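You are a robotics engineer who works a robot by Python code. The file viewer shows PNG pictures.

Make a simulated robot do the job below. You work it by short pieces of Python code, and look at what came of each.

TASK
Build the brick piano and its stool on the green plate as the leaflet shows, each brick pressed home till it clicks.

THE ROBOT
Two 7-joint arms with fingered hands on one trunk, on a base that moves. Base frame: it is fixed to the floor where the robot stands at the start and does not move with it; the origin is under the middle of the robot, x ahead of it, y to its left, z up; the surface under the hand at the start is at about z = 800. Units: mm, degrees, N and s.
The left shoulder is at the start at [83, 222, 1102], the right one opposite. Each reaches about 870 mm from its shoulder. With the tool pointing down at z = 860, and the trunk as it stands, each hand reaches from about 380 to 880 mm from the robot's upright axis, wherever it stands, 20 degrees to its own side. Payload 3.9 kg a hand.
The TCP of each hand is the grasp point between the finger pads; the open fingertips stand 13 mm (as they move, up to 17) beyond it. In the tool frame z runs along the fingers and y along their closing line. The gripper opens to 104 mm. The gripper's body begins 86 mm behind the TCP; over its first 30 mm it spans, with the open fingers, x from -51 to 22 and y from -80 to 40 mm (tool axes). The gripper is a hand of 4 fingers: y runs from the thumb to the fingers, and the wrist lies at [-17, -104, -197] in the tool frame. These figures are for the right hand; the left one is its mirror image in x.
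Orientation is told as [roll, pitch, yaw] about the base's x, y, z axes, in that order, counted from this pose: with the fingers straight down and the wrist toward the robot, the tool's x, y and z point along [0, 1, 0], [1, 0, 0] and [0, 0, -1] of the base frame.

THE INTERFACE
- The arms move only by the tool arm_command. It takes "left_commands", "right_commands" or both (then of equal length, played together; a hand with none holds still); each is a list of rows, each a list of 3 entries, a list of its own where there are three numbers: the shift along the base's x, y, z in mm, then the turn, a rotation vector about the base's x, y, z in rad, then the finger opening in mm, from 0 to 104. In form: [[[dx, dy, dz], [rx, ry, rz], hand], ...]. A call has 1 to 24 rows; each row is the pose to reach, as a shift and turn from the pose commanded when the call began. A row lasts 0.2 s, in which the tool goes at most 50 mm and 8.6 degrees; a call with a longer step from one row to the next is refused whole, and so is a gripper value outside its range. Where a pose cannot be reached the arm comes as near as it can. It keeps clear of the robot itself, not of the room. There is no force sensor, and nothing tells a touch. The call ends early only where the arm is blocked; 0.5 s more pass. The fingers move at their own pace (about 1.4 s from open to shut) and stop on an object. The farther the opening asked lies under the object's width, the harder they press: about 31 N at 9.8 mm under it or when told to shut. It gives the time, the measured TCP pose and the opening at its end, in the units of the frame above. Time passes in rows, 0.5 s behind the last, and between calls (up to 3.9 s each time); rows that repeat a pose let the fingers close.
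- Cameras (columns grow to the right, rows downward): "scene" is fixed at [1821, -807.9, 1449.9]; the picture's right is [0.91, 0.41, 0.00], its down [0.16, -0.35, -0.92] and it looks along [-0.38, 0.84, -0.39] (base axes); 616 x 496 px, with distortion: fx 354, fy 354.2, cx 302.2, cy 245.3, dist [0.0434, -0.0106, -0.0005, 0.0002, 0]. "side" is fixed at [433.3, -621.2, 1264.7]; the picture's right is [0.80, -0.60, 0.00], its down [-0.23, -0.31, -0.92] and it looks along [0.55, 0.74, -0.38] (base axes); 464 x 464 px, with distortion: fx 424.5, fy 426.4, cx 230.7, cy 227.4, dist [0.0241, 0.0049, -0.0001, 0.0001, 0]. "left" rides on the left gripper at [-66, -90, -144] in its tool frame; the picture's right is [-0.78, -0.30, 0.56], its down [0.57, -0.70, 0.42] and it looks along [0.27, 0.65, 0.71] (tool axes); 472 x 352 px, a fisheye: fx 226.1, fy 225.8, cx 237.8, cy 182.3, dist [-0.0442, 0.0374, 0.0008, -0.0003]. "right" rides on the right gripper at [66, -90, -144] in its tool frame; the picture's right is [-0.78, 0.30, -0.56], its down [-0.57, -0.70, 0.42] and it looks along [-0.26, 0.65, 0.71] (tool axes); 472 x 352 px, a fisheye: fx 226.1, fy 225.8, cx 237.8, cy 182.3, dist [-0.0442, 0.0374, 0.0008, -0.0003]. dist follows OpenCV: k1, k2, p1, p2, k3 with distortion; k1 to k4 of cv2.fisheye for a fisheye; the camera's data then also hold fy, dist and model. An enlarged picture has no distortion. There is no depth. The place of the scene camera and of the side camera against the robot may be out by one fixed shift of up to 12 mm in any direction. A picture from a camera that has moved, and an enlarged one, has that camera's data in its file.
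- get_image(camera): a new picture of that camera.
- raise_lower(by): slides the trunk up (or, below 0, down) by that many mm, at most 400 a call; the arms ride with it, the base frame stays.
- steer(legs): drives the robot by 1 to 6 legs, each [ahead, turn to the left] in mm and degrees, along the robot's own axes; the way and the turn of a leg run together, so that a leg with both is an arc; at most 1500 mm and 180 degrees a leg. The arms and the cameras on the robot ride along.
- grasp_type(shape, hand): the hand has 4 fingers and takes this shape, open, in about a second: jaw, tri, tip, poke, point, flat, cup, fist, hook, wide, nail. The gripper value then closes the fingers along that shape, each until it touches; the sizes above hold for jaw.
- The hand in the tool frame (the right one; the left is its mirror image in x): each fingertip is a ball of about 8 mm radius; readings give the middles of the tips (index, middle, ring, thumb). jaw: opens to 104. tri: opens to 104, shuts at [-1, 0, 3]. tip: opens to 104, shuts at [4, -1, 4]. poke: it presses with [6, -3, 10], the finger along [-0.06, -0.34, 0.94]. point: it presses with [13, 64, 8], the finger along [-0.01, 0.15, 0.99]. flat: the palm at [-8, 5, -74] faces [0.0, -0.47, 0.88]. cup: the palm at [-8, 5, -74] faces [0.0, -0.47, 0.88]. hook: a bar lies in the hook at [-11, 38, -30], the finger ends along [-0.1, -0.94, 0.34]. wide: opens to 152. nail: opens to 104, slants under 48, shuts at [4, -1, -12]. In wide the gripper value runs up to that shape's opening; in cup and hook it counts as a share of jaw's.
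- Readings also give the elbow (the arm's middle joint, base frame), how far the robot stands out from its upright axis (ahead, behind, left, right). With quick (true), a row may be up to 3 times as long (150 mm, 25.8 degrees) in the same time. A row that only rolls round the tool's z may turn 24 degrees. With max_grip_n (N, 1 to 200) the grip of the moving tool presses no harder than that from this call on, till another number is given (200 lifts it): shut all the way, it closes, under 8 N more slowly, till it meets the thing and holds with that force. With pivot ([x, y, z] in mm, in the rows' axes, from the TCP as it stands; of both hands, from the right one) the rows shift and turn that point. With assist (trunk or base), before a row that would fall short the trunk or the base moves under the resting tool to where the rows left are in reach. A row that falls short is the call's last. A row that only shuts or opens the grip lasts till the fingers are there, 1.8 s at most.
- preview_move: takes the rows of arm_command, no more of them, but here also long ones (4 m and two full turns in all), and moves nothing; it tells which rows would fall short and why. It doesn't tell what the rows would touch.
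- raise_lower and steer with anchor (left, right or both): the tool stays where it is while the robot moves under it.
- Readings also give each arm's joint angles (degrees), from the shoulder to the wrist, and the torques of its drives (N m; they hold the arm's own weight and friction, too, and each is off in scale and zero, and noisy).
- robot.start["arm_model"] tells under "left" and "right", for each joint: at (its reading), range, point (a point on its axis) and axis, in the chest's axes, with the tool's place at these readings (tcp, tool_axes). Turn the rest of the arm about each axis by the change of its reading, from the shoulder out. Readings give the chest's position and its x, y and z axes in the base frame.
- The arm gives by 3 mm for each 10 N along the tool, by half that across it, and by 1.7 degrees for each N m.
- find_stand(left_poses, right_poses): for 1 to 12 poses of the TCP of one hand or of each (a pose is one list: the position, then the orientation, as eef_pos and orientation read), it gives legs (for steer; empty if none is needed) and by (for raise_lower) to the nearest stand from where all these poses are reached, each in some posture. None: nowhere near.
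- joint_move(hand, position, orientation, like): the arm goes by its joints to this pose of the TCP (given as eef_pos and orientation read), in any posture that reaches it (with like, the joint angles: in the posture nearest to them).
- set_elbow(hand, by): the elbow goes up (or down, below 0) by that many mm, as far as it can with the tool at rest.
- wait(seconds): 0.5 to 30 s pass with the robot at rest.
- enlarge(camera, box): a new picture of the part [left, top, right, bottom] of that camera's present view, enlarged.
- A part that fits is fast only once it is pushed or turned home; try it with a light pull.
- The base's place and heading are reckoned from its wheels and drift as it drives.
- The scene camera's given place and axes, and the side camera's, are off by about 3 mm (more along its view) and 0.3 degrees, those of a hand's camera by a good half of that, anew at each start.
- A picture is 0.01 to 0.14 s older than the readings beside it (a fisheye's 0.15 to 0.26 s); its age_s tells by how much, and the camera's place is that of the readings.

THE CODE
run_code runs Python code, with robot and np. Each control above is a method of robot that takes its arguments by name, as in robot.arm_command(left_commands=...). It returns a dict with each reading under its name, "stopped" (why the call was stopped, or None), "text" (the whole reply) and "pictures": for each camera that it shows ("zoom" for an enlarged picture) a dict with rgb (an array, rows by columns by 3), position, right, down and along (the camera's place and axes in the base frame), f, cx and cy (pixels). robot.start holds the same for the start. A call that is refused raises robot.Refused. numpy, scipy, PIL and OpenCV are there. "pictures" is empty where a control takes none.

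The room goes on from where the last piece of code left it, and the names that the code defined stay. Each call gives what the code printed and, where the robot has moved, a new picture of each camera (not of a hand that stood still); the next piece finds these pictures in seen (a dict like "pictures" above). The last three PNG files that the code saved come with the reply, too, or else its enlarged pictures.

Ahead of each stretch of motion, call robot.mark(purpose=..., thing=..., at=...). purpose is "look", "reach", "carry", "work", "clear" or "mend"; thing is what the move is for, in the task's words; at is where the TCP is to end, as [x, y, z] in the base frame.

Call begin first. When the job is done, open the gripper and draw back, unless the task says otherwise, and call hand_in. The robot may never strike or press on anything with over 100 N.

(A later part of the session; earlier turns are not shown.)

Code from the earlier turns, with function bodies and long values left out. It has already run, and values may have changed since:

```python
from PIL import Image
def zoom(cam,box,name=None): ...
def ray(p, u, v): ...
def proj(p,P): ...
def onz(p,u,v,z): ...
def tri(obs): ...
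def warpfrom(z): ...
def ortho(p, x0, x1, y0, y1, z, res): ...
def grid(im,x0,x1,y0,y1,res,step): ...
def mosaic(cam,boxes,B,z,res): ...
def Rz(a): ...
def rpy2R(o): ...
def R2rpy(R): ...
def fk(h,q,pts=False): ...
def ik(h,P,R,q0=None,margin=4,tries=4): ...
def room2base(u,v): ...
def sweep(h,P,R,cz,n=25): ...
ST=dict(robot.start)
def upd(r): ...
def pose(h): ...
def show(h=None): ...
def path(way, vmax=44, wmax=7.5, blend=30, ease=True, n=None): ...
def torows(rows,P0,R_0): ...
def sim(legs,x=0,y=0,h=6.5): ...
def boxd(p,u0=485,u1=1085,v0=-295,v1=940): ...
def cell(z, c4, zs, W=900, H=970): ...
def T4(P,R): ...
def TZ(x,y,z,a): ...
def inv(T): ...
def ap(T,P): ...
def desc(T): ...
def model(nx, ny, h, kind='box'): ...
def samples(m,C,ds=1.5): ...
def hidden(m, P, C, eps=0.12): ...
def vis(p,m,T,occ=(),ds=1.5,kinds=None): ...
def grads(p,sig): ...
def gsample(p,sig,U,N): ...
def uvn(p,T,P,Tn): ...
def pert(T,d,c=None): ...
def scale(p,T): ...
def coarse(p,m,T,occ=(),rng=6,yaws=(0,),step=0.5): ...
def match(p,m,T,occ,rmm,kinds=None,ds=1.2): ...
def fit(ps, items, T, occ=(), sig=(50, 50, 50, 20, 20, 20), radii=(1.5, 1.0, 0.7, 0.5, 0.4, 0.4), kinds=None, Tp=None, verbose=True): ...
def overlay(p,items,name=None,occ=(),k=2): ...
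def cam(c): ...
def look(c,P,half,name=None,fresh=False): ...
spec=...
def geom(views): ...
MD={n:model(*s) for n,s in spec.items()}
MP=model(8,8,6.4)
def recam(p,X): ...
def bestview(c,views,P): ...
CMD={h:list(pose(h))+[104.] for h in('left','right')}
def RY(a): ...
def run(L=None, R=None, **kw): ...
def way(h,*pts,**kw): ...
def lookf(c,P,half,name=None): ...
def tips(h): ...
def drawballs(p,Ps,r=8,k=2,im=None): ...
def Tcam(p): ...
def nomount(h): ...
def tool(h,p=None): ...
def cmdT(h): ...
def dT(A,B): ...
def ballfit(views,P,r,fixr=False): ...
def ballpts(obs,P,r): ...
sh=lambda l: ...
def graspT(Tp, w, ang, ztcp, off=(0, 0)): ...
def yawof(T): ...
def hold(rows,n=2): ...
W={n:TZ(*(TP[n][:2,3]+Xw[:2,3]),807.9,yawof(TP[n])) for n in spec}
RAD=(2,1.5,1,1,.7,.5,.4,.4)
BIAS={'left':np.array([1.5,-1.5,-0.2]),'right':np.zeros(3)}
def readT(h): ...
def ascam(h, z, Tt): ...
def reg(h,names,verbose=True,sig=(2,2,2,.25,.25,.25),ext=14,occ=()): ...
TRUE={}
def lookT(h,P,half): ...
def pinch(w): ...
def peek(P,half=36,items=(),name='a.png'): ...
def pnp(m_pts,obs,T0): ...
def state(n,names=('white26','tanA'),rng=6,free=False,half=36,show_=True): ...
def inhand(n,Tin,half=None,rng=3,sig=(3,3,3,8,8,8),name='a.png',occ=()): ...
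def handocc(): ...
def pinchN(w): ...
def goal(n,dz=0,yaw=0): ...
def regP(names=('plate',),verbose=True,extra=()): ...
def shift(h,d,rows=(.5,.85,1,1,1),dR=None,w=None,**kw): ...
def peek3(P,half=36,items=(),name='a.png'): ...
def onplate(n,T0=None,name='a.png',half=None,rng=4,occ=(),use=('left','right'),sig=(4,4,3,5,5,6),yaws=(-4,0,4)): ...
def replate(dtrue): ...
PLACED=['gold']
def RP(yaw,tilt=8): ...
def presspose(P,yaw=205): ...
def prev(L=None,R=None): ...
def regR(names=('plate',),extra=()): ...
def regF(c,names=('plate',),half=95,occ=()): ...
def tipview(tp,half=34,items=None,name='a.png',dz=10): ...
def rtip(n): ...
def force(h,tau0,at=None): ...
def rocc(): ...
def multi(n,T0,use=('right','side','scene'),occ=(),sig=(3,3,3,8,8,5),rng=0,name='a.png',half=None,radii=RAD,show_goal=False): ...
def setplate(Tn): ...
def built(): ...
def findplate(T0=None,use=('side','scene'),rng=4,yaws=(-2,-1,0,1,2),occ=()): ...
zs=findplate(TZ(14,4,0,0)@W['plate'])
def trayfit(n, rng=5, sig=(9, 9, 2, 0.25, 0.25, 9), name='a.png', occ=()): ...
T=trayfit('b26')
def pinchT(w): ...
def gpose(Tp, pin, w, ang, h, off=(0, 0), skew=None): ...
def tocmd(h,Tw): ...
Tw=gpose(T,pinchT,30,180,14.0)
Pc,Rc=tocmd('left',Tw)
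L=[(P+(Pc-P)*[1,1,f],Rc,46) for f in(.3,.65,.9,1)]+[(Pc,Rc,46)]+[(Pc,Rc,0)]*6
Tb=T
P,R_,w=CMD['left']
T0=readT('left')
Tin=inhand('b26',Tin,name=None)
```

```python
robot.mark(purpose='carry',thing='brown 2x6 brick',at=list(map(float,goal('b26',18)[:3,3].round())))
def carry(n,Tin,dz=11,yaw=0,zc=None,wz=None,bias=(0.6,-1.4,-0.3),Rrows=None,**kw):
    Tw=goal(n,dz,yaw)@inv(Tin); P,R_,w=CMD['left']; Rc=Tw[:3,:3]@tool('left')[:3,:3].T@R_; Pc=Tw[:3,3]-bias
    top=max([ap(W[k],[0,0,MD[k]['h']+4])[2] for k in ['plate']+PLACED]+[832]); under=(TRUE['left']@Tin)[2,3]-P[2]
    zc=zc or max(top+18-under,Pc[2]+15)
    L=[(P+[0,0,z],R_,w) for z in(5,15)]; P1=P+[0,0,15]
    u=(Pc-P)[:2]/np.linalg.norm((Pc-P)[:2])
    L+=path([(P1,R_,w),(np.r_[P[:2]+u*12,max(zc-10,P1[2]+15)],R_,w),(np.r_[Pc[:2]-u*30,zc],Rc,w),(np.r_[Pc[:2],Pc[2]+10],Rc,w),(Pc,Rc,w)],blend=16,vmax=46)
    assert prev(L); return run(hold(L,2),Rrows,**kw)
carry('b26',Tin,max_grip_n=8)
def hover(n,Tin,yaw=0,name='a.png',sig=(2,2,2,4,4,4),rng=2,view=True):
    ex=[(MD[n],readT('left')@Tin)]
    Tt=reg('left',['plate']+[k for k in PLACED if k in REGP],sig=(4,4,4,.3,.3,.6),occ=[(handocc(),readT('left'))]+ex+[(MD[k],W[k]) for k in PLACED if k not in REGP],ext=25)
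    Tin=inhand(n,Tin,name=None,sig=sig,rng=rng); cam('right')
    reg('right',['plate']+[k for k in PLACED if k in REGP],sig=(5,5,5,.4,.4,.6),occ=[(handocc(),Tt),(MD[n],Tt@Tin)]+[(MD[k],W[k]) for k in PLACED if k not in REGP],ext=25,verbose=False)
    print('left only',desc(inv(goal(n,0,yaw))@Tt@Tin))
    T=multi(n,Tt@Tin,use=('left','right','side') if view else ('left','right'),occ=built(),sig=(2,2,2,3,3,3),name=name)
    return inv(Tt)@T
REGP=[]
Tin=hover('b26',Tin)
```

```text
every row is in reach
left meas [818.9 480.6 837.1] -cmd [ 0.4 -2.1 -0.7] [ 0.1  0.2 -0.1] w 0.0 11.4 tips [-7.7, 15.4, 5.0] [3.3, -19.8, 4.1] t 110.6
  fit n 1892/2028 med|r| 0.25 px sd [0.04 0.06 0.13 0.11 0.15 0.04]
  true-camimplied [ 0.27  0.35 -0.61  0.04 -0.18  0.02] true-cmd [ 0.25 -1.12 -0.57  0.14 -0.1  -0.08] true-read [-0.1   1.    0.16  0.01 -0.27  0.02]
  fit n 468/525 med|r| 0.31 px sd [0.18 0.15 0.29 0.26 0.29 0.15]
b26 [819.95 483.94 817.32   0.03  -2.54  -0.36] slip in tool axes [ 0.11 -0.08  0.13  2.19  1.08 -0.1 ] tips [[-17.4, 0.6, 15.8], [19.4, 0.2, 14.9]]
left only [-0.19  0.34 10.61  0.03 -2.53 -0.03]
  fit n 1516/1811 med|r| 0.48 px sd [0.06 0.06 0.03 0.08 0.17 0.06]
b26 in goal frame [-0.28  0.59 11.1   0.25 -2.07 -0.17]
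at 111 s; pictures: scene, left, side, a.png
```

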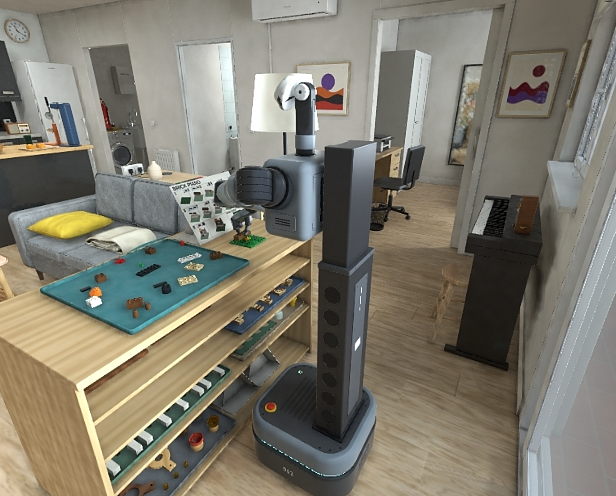

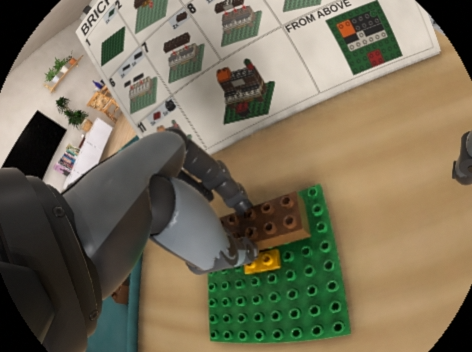

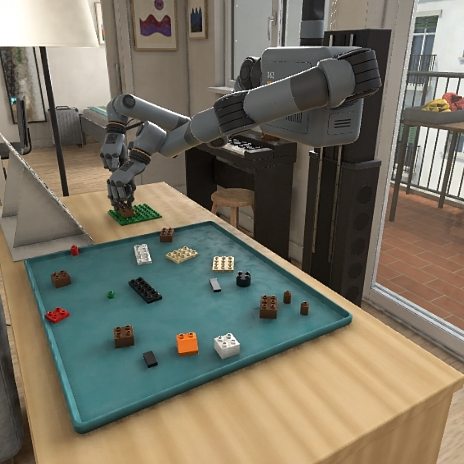

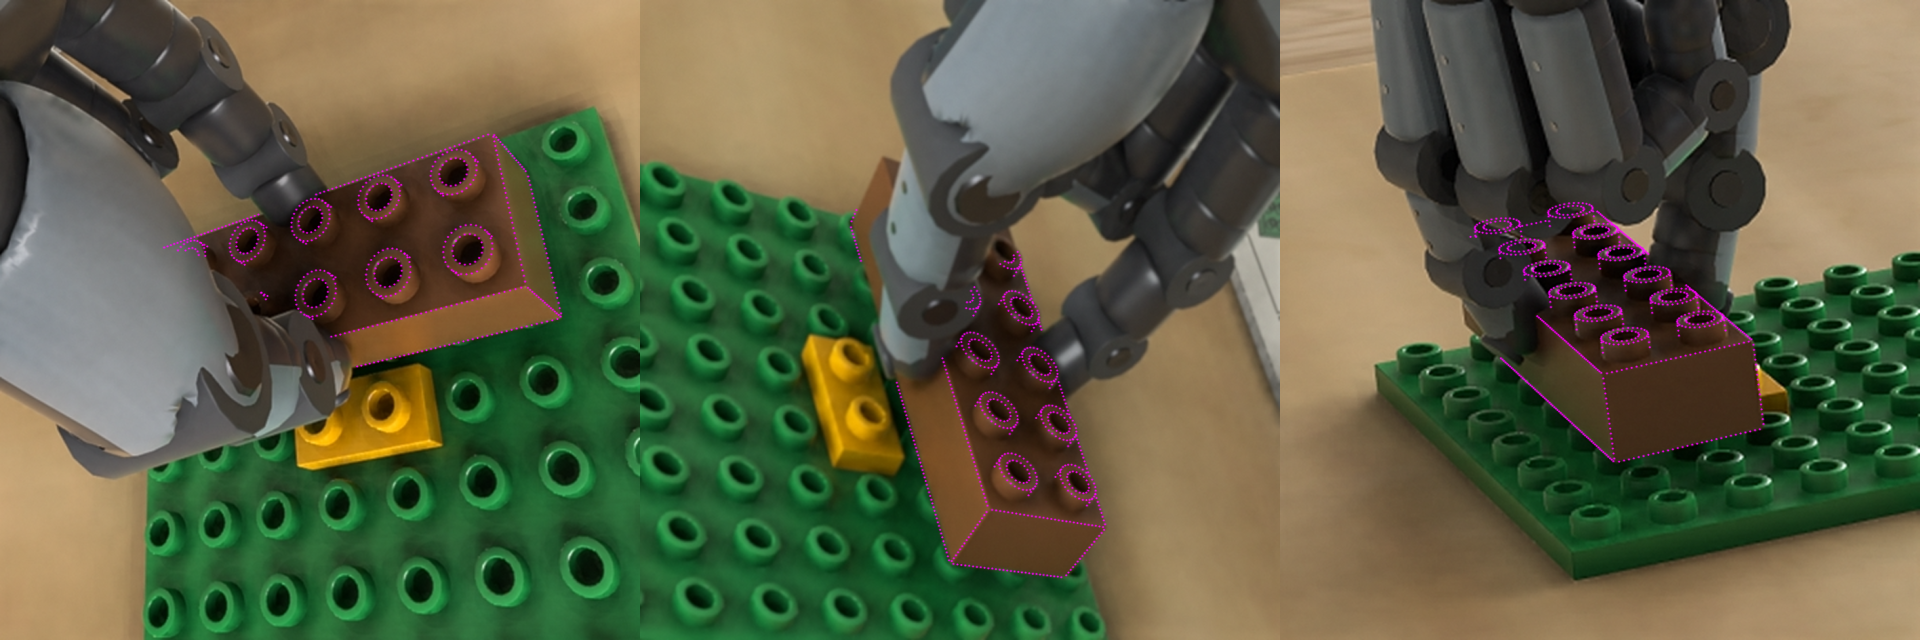

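```python
def settle(n,Tin,dz,yaw=0,off=(0,0),fr=(.25,.6,.85,1,1,1),**kw):
    Tw=goal(n,dz,yaw)@TZ(off[0],off[1],0,0)@inv(Tin); Pc,Rc=tocmd('left',Tw); P,R_,w=CMD['left']; print('step',(Pc-P).round(2))
    return run([(P+(Pc-P)*[1,1,f],Rc,w) for f in fr],**kw)
TAUL=np.array(ST['left_joint torques'])
settle('b26',Tin,2.5,off=(-.15,0))
Tin=hover('b26',Tin); print(force('left',TAUL))
```

```text
step [ 0.84 -0.51 -8.56]
left meas [819.6 481.9 830.7] -cmd [ 0.2 -0.3  1.4] [ 0.3  0.1 -0.1] w 0.0 11.6 tips [-7.7, 15.4, 5.0] [2.8, -18.2, 2.4] t 111.9
  fit n 1947/2111 med|r| 0.27 px sd [0.03 0.06 0.11 0.11 0.13 0.04]
  true-camimplied [ 0.23 -0.05 -1.17  0.2   0.03  0.02] true-cmd [ 0.04 -1.54  0.72  0.35 -0.01  0.02] true-read [-0.18 -1.23 -0.72  0.06 -0.06  0.1 ]
  fit n 441/506 med|r| 0.36 px sd [0.2  0.15 0.3  0.27 0.31 0.16]
b26 [819.7  482.84 810.26   0.02  -0.75  -0.05] slip in tool axes [ 0.39  0.13  0.24  0.75  0.45 -0.17] tips [[-17.2, 0.8, 15.7], [18.0, 0.4, 16.3]]
left only [-0.43 -0.76  3.56  0.01 -0.75  0.28]
  fit n 1512/1770 med|r| 0.50 px sd [0.06 0.06 0.03 0.07 0.17 0.06]
b26 in goal frame [-0.29 -0.41  4.22  0.15 -0.22  0.24]
[-3.   3.5 -0.2]
at 112 s; pictures: scene, left, side, a.png
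```

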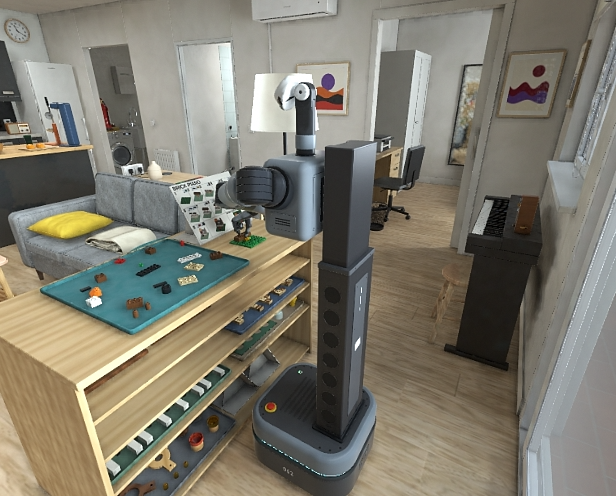

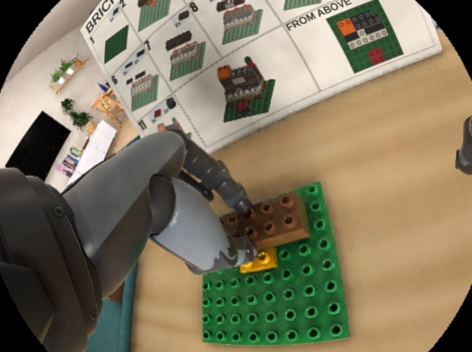

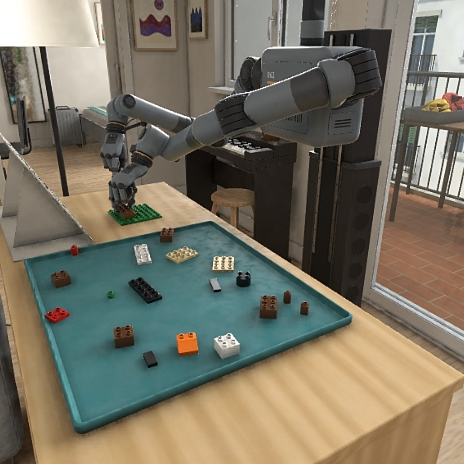

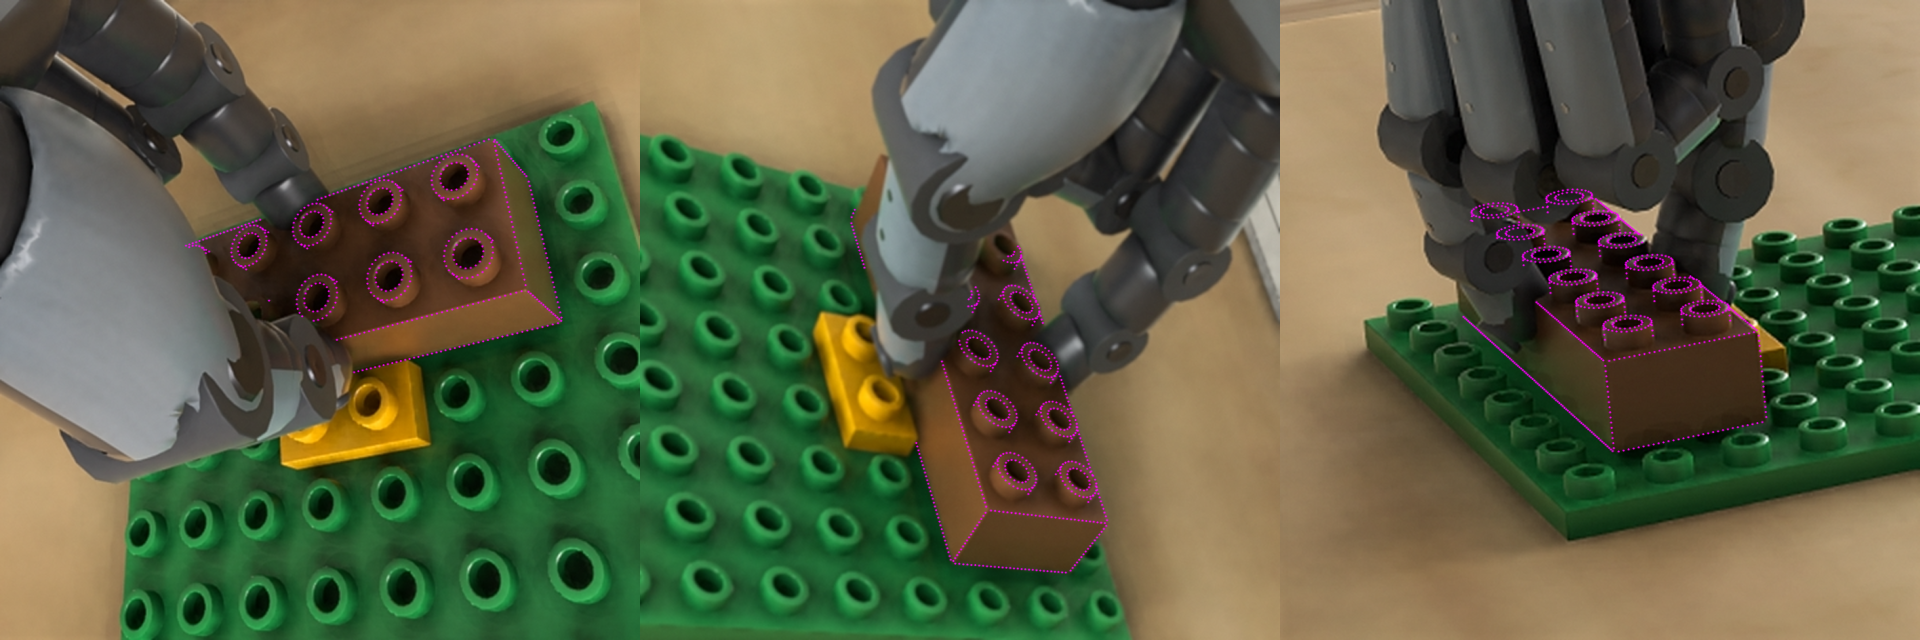

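```python
robot.mark(purpose='work',thing='brown 2x6 brick',at=[820,482,825])
TAUL=np.array(ST['left_joint torques'])
shift('left',[0.25,0.5,-5],rows=(.1,.4,.7,1,1,1),dR=[0,0,-.2],max_grip_n=16)
Tin=hover('b26',Tin,sig=(3,3,4,4,4,4)); print(force('left',TAUL))
```

```text
left meas [820.1 482.6 831. ] -cmd [ 0.5 -0.1  6.7] [ 0.4 -0.   0.4] w 0.0 11.5 tips [-7.7, 15.4, 5.0] [3.8, -18.5, 2.9] t 113.2
  fit n 1928/2107 med|r| 0.26 px sd [0.03 0.06 0.11 0.1  0.12 0.04]
  true-camimplied [-0.03  0.35 -1.53  0.18 -0.09  0.13] true-cmd [ 0.   -0.96  5.    0.5  -0.06  0.5 ] true-read [-0.47 -0.85 -1.73  0.08 -0.04  0.09]
  fit n 463/521 med|r| 0.33 px sd [0.2  0.15 0.29 0.26 0.3  0.16]
b26 [820.03 483.38 809.91   0.    -0.97  -0.17] slip in tool axes [0.9  0.29 0.31 0.59 0.47 0.38] tips [[-17.3, 1.2, 15.4], [18.5, 0.2, 15.3]]
left only [-0.1  -0.22  3.2  -0.   -0.97  0.16]
  fit n 1472/1771 med|r| 0.52 px sd [0.06 0.06 0.04 0.08 0.17 0.06]
b26 in goal frame [ 0.11  0.13  3.86  0.17 -0.54  0.14]
[-0.5  1.   8.2]
at 113 s; pictures: scene, side, a.png
```

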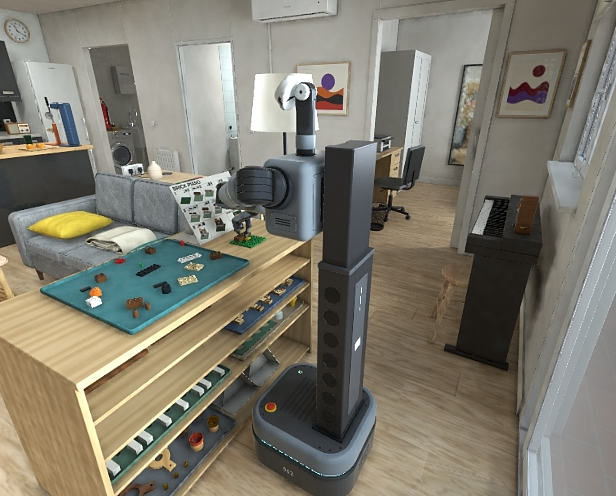

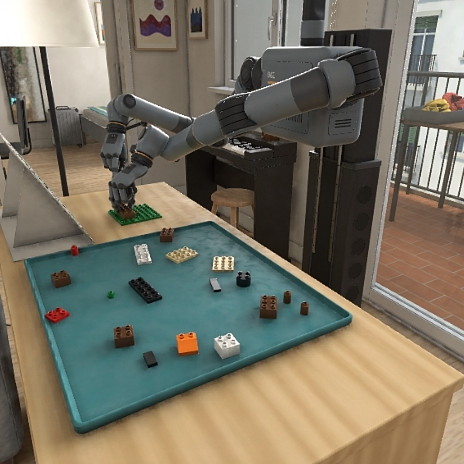

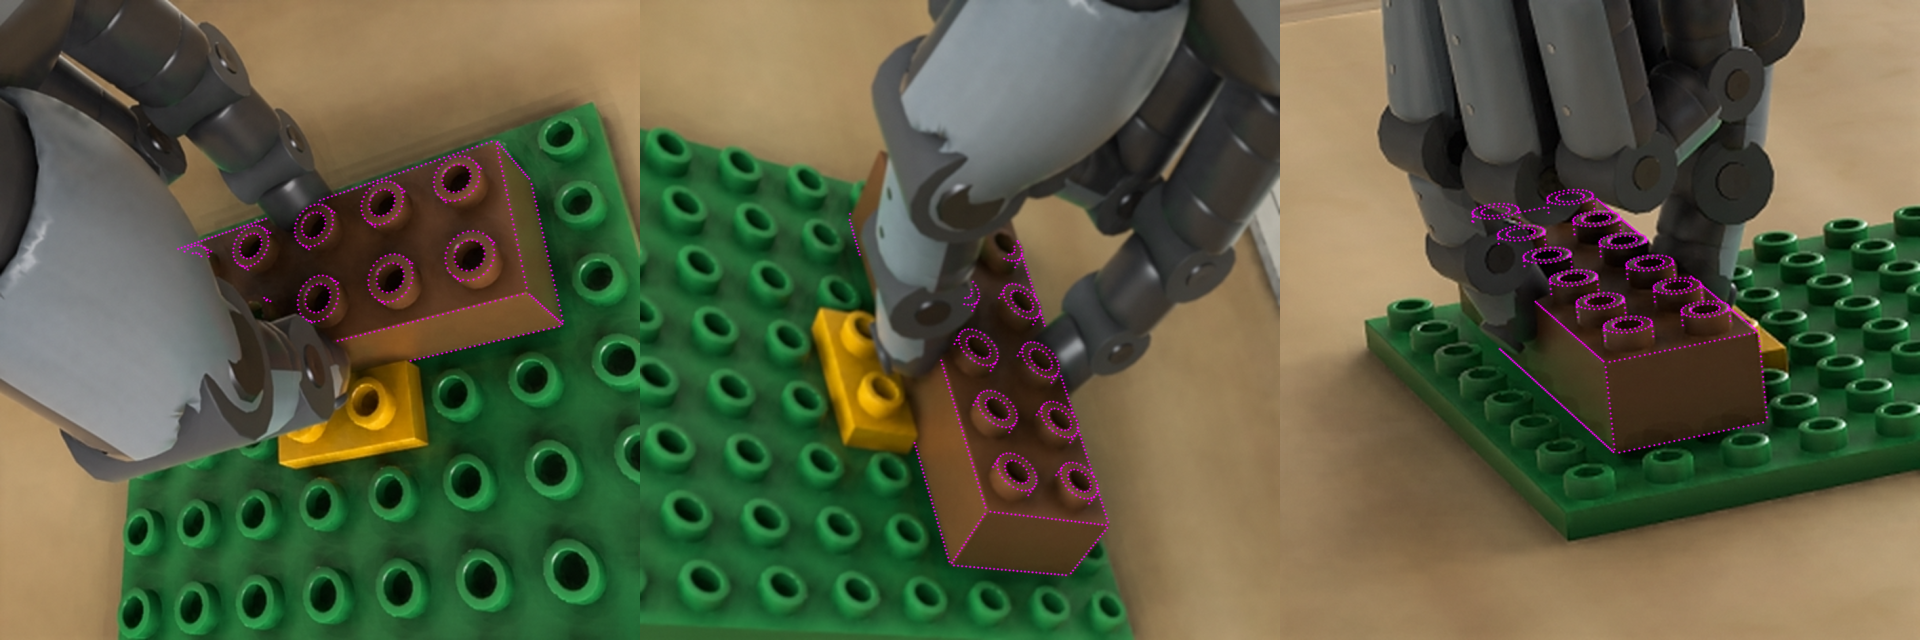

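```python
shift('left',[0,0,-6.5],rows=(.1,.4,.7,1,1,1),max_grip_n=28)
Tin=hover('b26',Tin,sig=(3,3,4,4,4,4)); print(force('left',TAUL))
```

```text
left meas [820.8 484.4 828.7] -cmd [ 1.2  1.7 10.9] [0.5 0.1 0.7] w 0.0 10.4 tips [-7.7, 15.4, 5.0] [5.0, -17.8, 2.3] t 114.8
  fit n 1947/2125 med|r| 0.25 px sd [0.03 0.06 0.11 0.1  0.12 0.04]
  true-camimplied [-1.44 -0.92 -1.91  0.14 -0.04  0.01] true-cmd [ 0.59 -0.39 10.86  0.59 -0.13  0.83] true-read [-0.57 -2.07 -0.07  0.11 -0.24  0.12]
  fit n 466/532 med|r| 0.35 px sd [0.2  0.15 0.3  0.26 0.31 0.16]
b26 [820.06 483.35 809.64  -0.09  -1.2   -0.17] slip in tool axes [0.71 1.04 0.31 0.46 0.5  0.33] tips [[-16.7, 1.7, 15.1], [18.9, -0.5, 15.5]]
left only [-0.07 -0.25  2.93 -0.09 -1.2   0.16]
  fit n 1487/1789 med|r| 0.53 px sd [0.06 0.06 0.04 0.08 0.17 0.06]
b26 in goal frame [ 0.13  0.13  3.68  0.06 -0.63  0.08]
[ 2.5 -2.1 21.5]
at 115 s; pictures: scene, side, a.png
```

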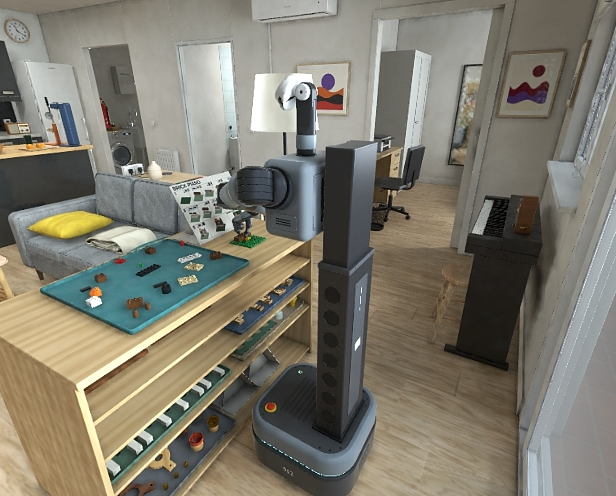

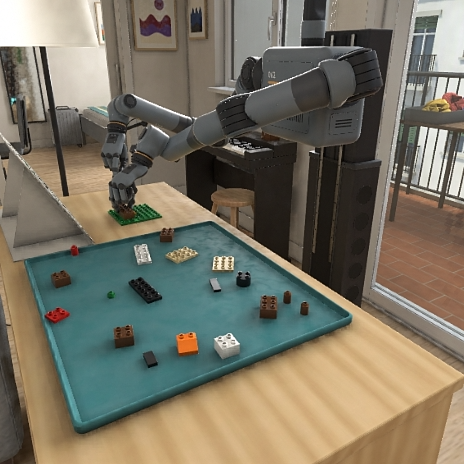

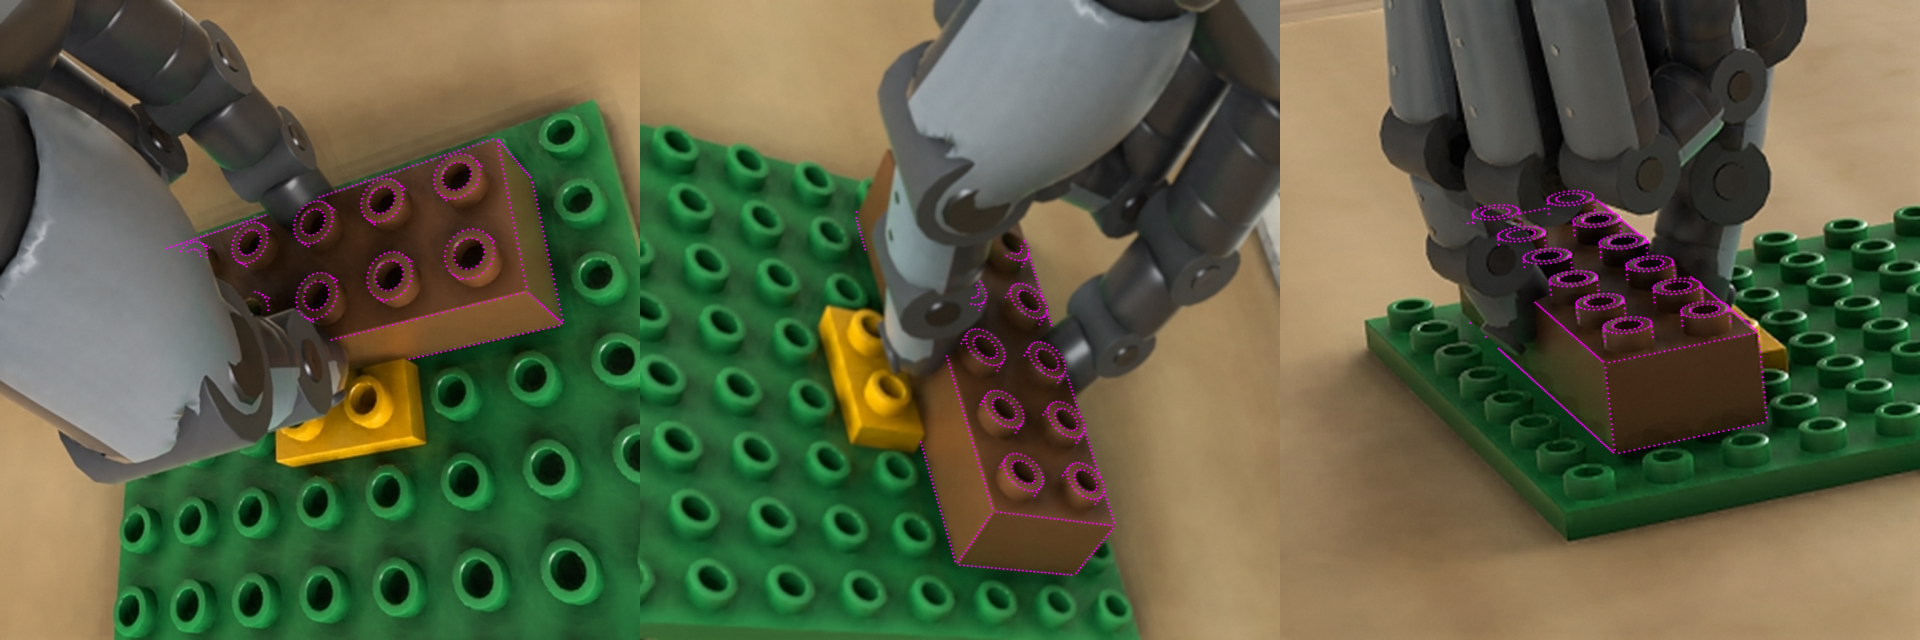

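```python
P,R_,w=CMD['left']; P=P+[0,0,10.5]; W['b26']=TRUE['left']@Tin
L=[(P-[0,0,4],R_,0),(P,R_,0),(P+[0,0,.5],R_,22),(P+[0,0,1],R_,32),(P+[0,0,3],R_,34),(P+[0,0,12],R_,34),(P+[0,0,21],R_,28),(P+[0,0,24],R_,10)]+[(P+[0,0,24],R_,3)]*3
run(L,max_grip_n=8)
def regB(h='left',verbose=True,ex=()):
    oc=[(handocc(),readT('left') if h=='left' else TRUE['left'])]+list(ex)+[(MD[k],W[k]) for k in PLACED if k not in REGP]
    return reg(h,['plate']+[k for k in PLACED if k in REGP],sig=(4,4,4,.3,.3,.6),occ=oc,ext=25,verbose=verbose)
def check(n,T0=None,name='a.png',use=('left','right','side'),**kw):
    T0=W[n] if T0 is None else T0; ex=[(MD[n],T0)] if n not in PLACED else []
    if 'left' in use: regB('left',ex=ex)
    else: TRUE['left']=readT('left')
    if 'right' in use: cam('right'); regB('right',False,ex=ex)
    T=multi(n,T0,use=use,occ=[(MD[k],W[k]) for k in ['plate']+PLACED if k!=n],name=name,**kw)
    print('  tips in goal frame',ap(inv(goal(n))@TRUE['left'],np.array(ST['left_fingertips'])[[0,3]]).round(1).tolist()); return T
W['b26']=check('b26',sig=(2,2,3,3,3,3)); TAUL=np.array(ST['left_joint torques'])
```

```text
left meas [819.8 482.  850.8] -cmd [ 0.2 -0.7 -1.5] [ 0.1 -0.   0.2] w 3 2.1 tips [-6.9, 8.5, 4.2] [0.0, -10.1, 3.0] t 119.2
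  fit n 774/2311 med|r| 0.68 px sd [0.08 0.12 0.28 0.2  0.24 0.09]
  true-camimplied [ 3.46 -4.2  -0.86  0.26 -0.04 -0.03] true-cmd [ 3.93 -5.07 -1.89  0.45 -0.13  0.3 ] true-read [ 3.77 -4.36 -0.43  0.35 -0.13  0.07]
  fit n 459/1788 med|r| 0.73 px sd [0.14 0.15 0.07 0.14 0.34 0.15]
b26 in goal frame [-0.23  0.13  3.67  0.1  -0.16 -0.01]
  tips in goal frame [[-6.9, -1.8, 39.9], [13.0, -3.0, 40.3]]
at 119 s; pictures: scene, left, side, a.png
```

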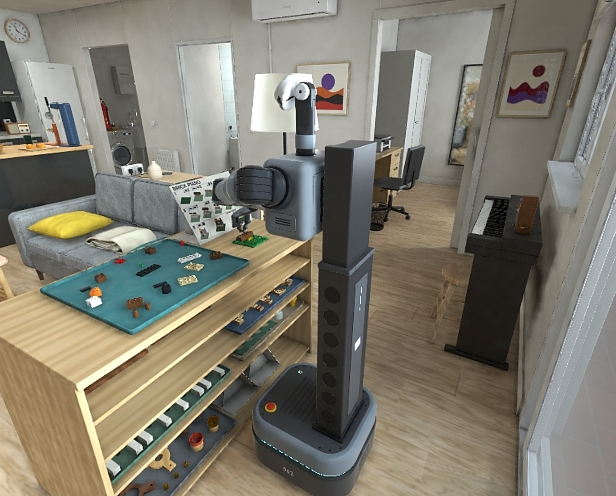

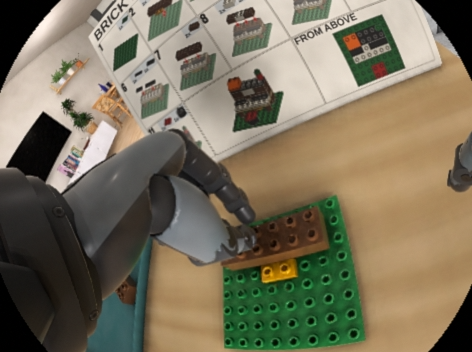

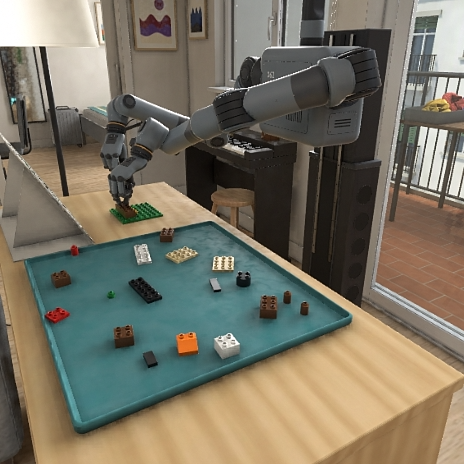

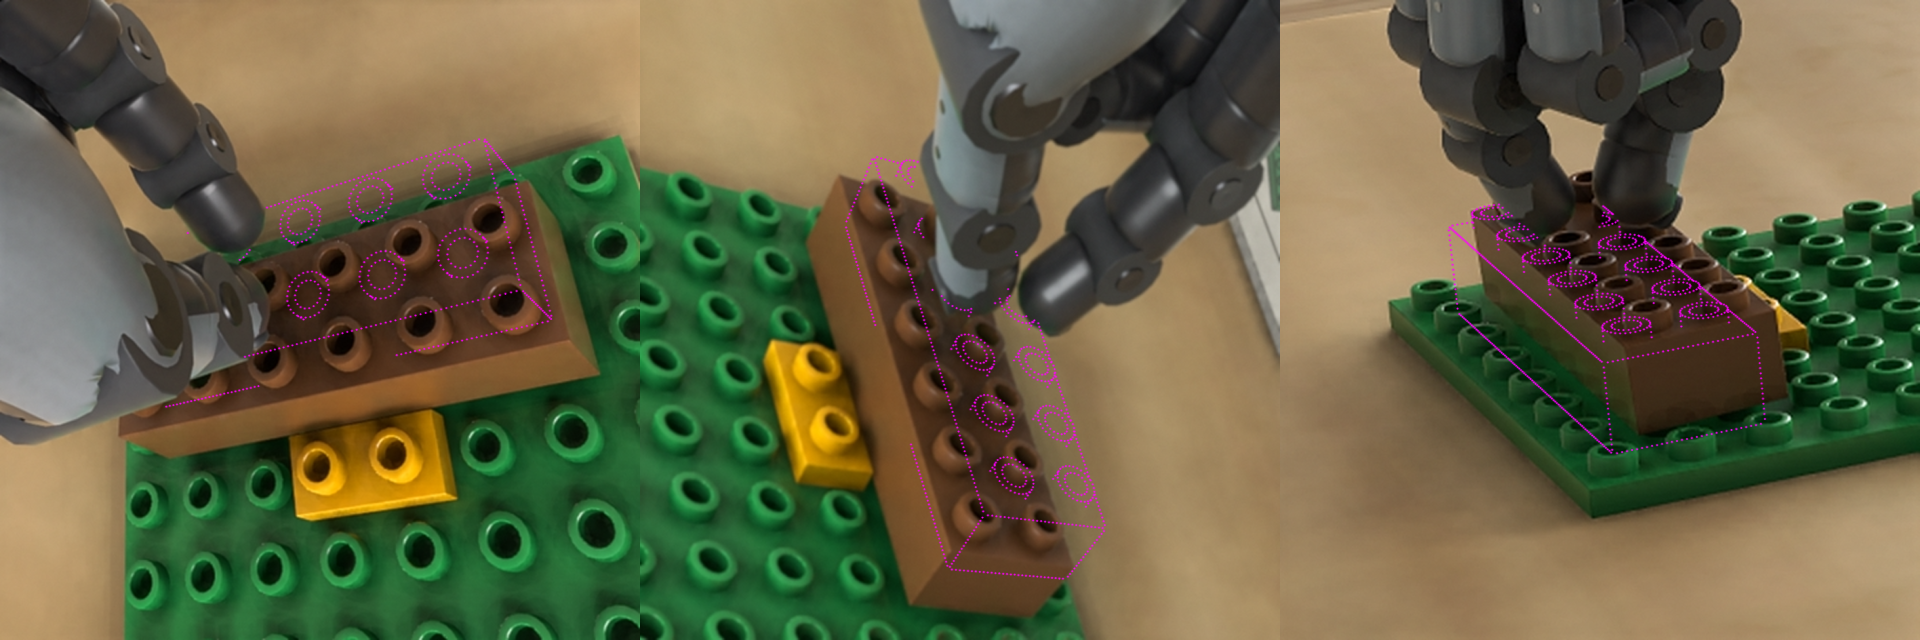

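```python
def findplate(T0=None,use=('side','scene'),rng=4,yaws=(-2,-1,0,1,2),occ=()):
    T0=W['plate'] if T0 is None else T0; zs=[lookf(c,T0[:3,3]+[0,0,25],95) for c in use]
    it=[(MD[n],inv(W['plate'])@W[n]) for n in ['plate']+PLACED]
    T=coarse(zs[0],MP,T0,rng=rng,step=.7,yaws=yaws,occ=occ); T=fit(zs,it,T,sig=(8,8,.01,.01,.01,3),radii=(2,1.5,1.2,1,1),occ=occ); print('plate',desc(T),'moved',dT(T,W['plate'])); X=setplate(T); findplate.X=X; return zs
zs=findplate(TZ(10,5,0,0)@W['plate'],yaws=range(-4,5))
W['b26']=goal('b26',4.5)
W['b26']=check('b26',sig=(3,3,3,8,8,5),rng=4)
```

```text
fit n 5400/6698 med|r| 0.61 px sd [0.03 0.04 0.01 0.01 0.01 0.04]
plate [860.67 492.28 800.31   0.01  -0.01  -0.44] moved [ 8.54  8.86  0.    0.   -0.01 -0.11]
  fit n 2200/2309 med|r| 0.26 px sd [0.03 0.05 0.11 0.11 0.13 0.04]
  true-camimplied [ 0.04 -1.22 -0.59  0.23 -0.09 -0.16] true-cmd [ 0.51 -2.09 -1.62  0.42 -0.18  0.17] true-read [ 0.35 -1.38 -0.16  0.32 -0.18 -0.06]
  fit n 1703/1931 med|r| 0.42 px sd [0.05 0.05 0.03 0.07 0.14 0.05]
b26 in goal frame [-0.07  0.01  3.91  0.22 -3.86 -0.03]
  tips in goal frame [[-18.7, -7.9, 40.2], [1.1, -9.0, 40.5]]
at 119 s; pictures: a.png
```

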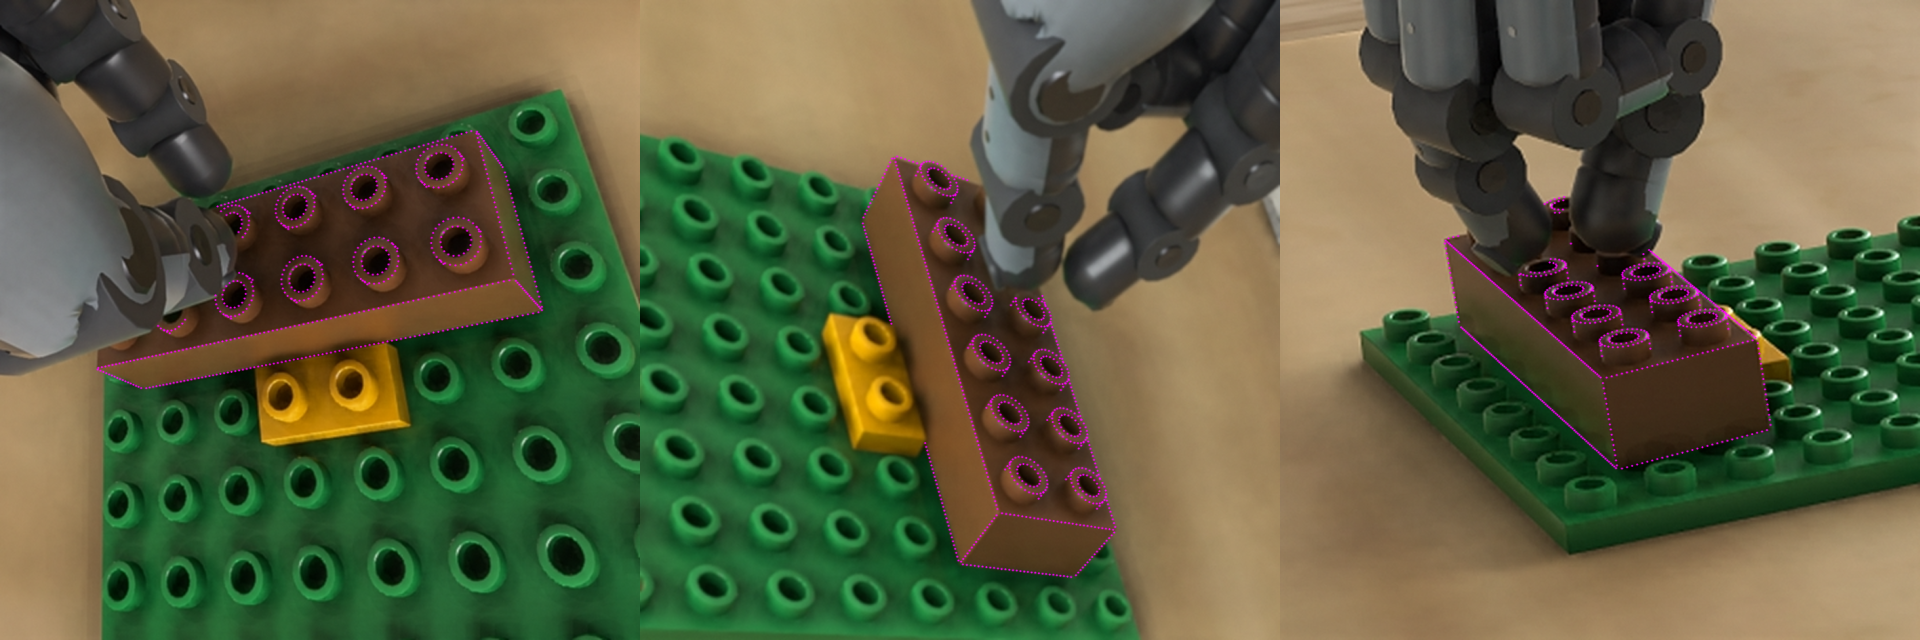

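```python
def tipsmid(n): return ap(inv(goal(n))@TRUE['left'],np.array(ST['left_fingertips'])[[0,3]]).mean(0)
d=W['plate'][:3,:3]@(np.array([1.5,0,17])-tipsmid('b26')); P,R_,w=CMD['left']; print(d)
L=[(P+d*[.6,.6,0],R_,w),(P+d*[1,1,.08],R_,w)]+[(P+d*[1,1,f],R_,w) for f in(.28,.48,.66,.84,1,1,1)]
run(L); W['b26']=check('b26',sig=(3,3,4,8,8,5)); print(force('left',TAUL))
```

```text
[ 10.39092234   8.34684167 -23.35111242]
left meas [828.4 488.7 842.3] -cmd [-1.6 -2.4 13.4] [0.8 1.1 0.4] w 3 5.6 tips [-6.2, 7.5, 3.6] [0.0, -8.8, 1.5] t 121.4
  fit n 2066/2234 med|r| 0.25 px sd [0.04 0.06 0.11 0.11 0.13 0.04]
  true-camimplied [ 1.94  0.44 -1.28  0.17 -0.21 -0.21] true-cmd [-0.55 -1.65 12.31  0.88  0.83  0.3 ] true-read [ 1.07  0.71 -1.08  0.05 -0.22 -0.07]
  fit n 1347/1548 med|r| 0.38 px sd [0.06 0.06 0.04 0.07 0.15 0.05]
b26 in goal frame [ 0.02 -0.06  1.94 -0.08 -6.92 -0.01]
  tips in goal frame [[-8.4, 0.6, 31.5], [9.1, -0.5, 32.5]]
[-1.1 -0.8 26.8]
at 121 s; pictures: scene, left, side, a.png
```

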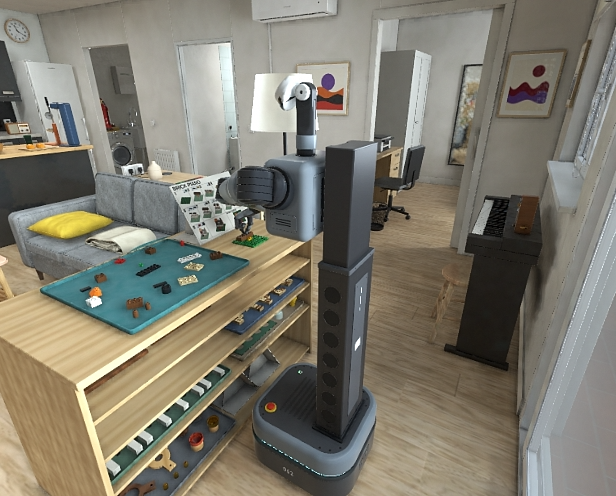

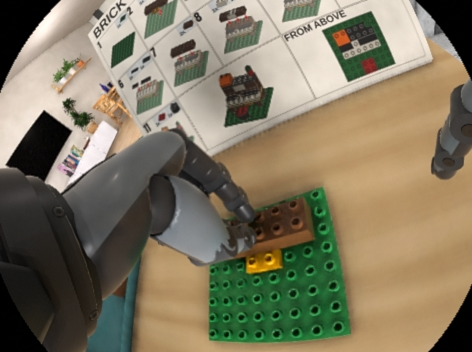

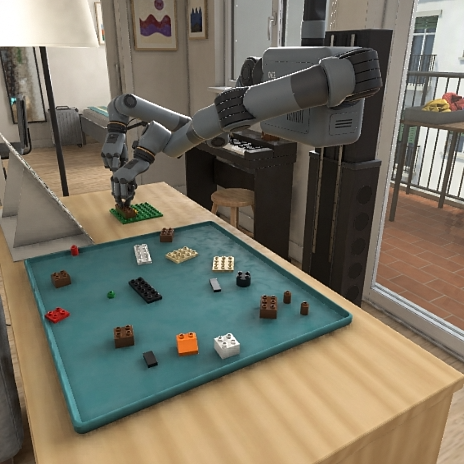

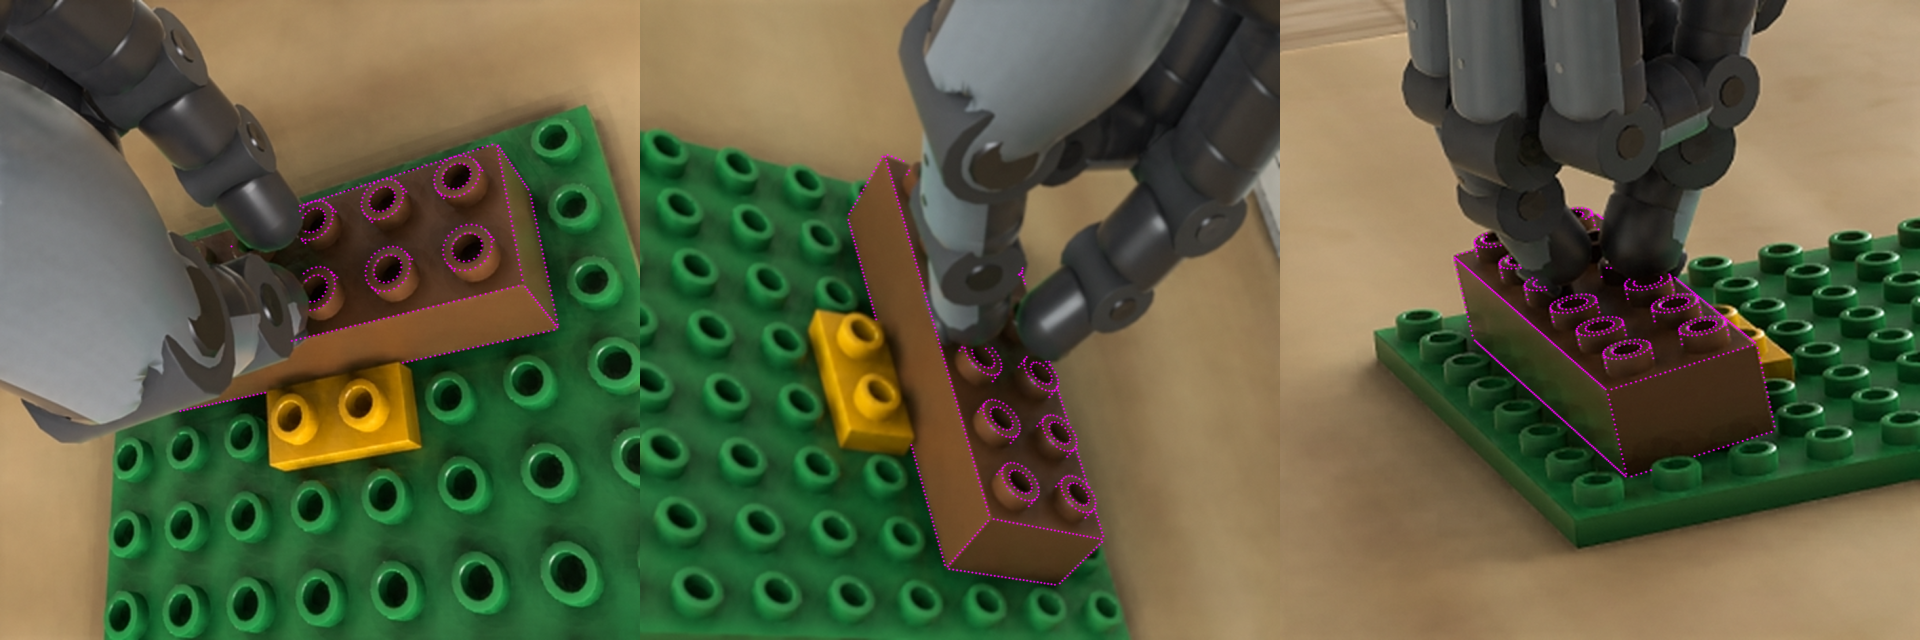

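```python
shift('left',[2.0,1.2,-7],rows=(.3,.6,.85,1,1,1),dR=[0,3,0])
W['b26']=check('b26',sig=(3,3,4,8,8,5)); print(force('left',TAUL))
```

```text
left meas [829.9 489.8 839.7] -cmd [-2.1 -2.5 17.8] [0.6 1.4 0.5] w 3 6.1 tips [-7.4, 5.9, 2.6] [-0.4, -7.5, 1.8] t 122.7
  fit n 2047/2213 med|r| 0.25 px sd [0.04 0.06 0.11 0.1  0.12 0.04]
  true-camimplied [-0.35  0.05 -0.85  0.25 -0.1  -0.08] true-cmd [-1.48 -2.57 17.49  0.79  1.14  0.42] true-read [ 0.65 -0.11 -0.3   0.15 -0.3  -0.04]
  fit n 1336/1519 med|r| 0.42 px sd [0.06 0.06 0.04 0.08 0.16 0.05]
b26 in goal frame [ 0.03  0.06  0.99 -0.05 -3.55 -0.09]
  tips in goal frame [[-6.2, 2.5, 31.1], [8.7, -0.2, 30.1]]
[  4.9 -10.7  42.6]
at 123 s; pictures: scene, left, side, a.png
```

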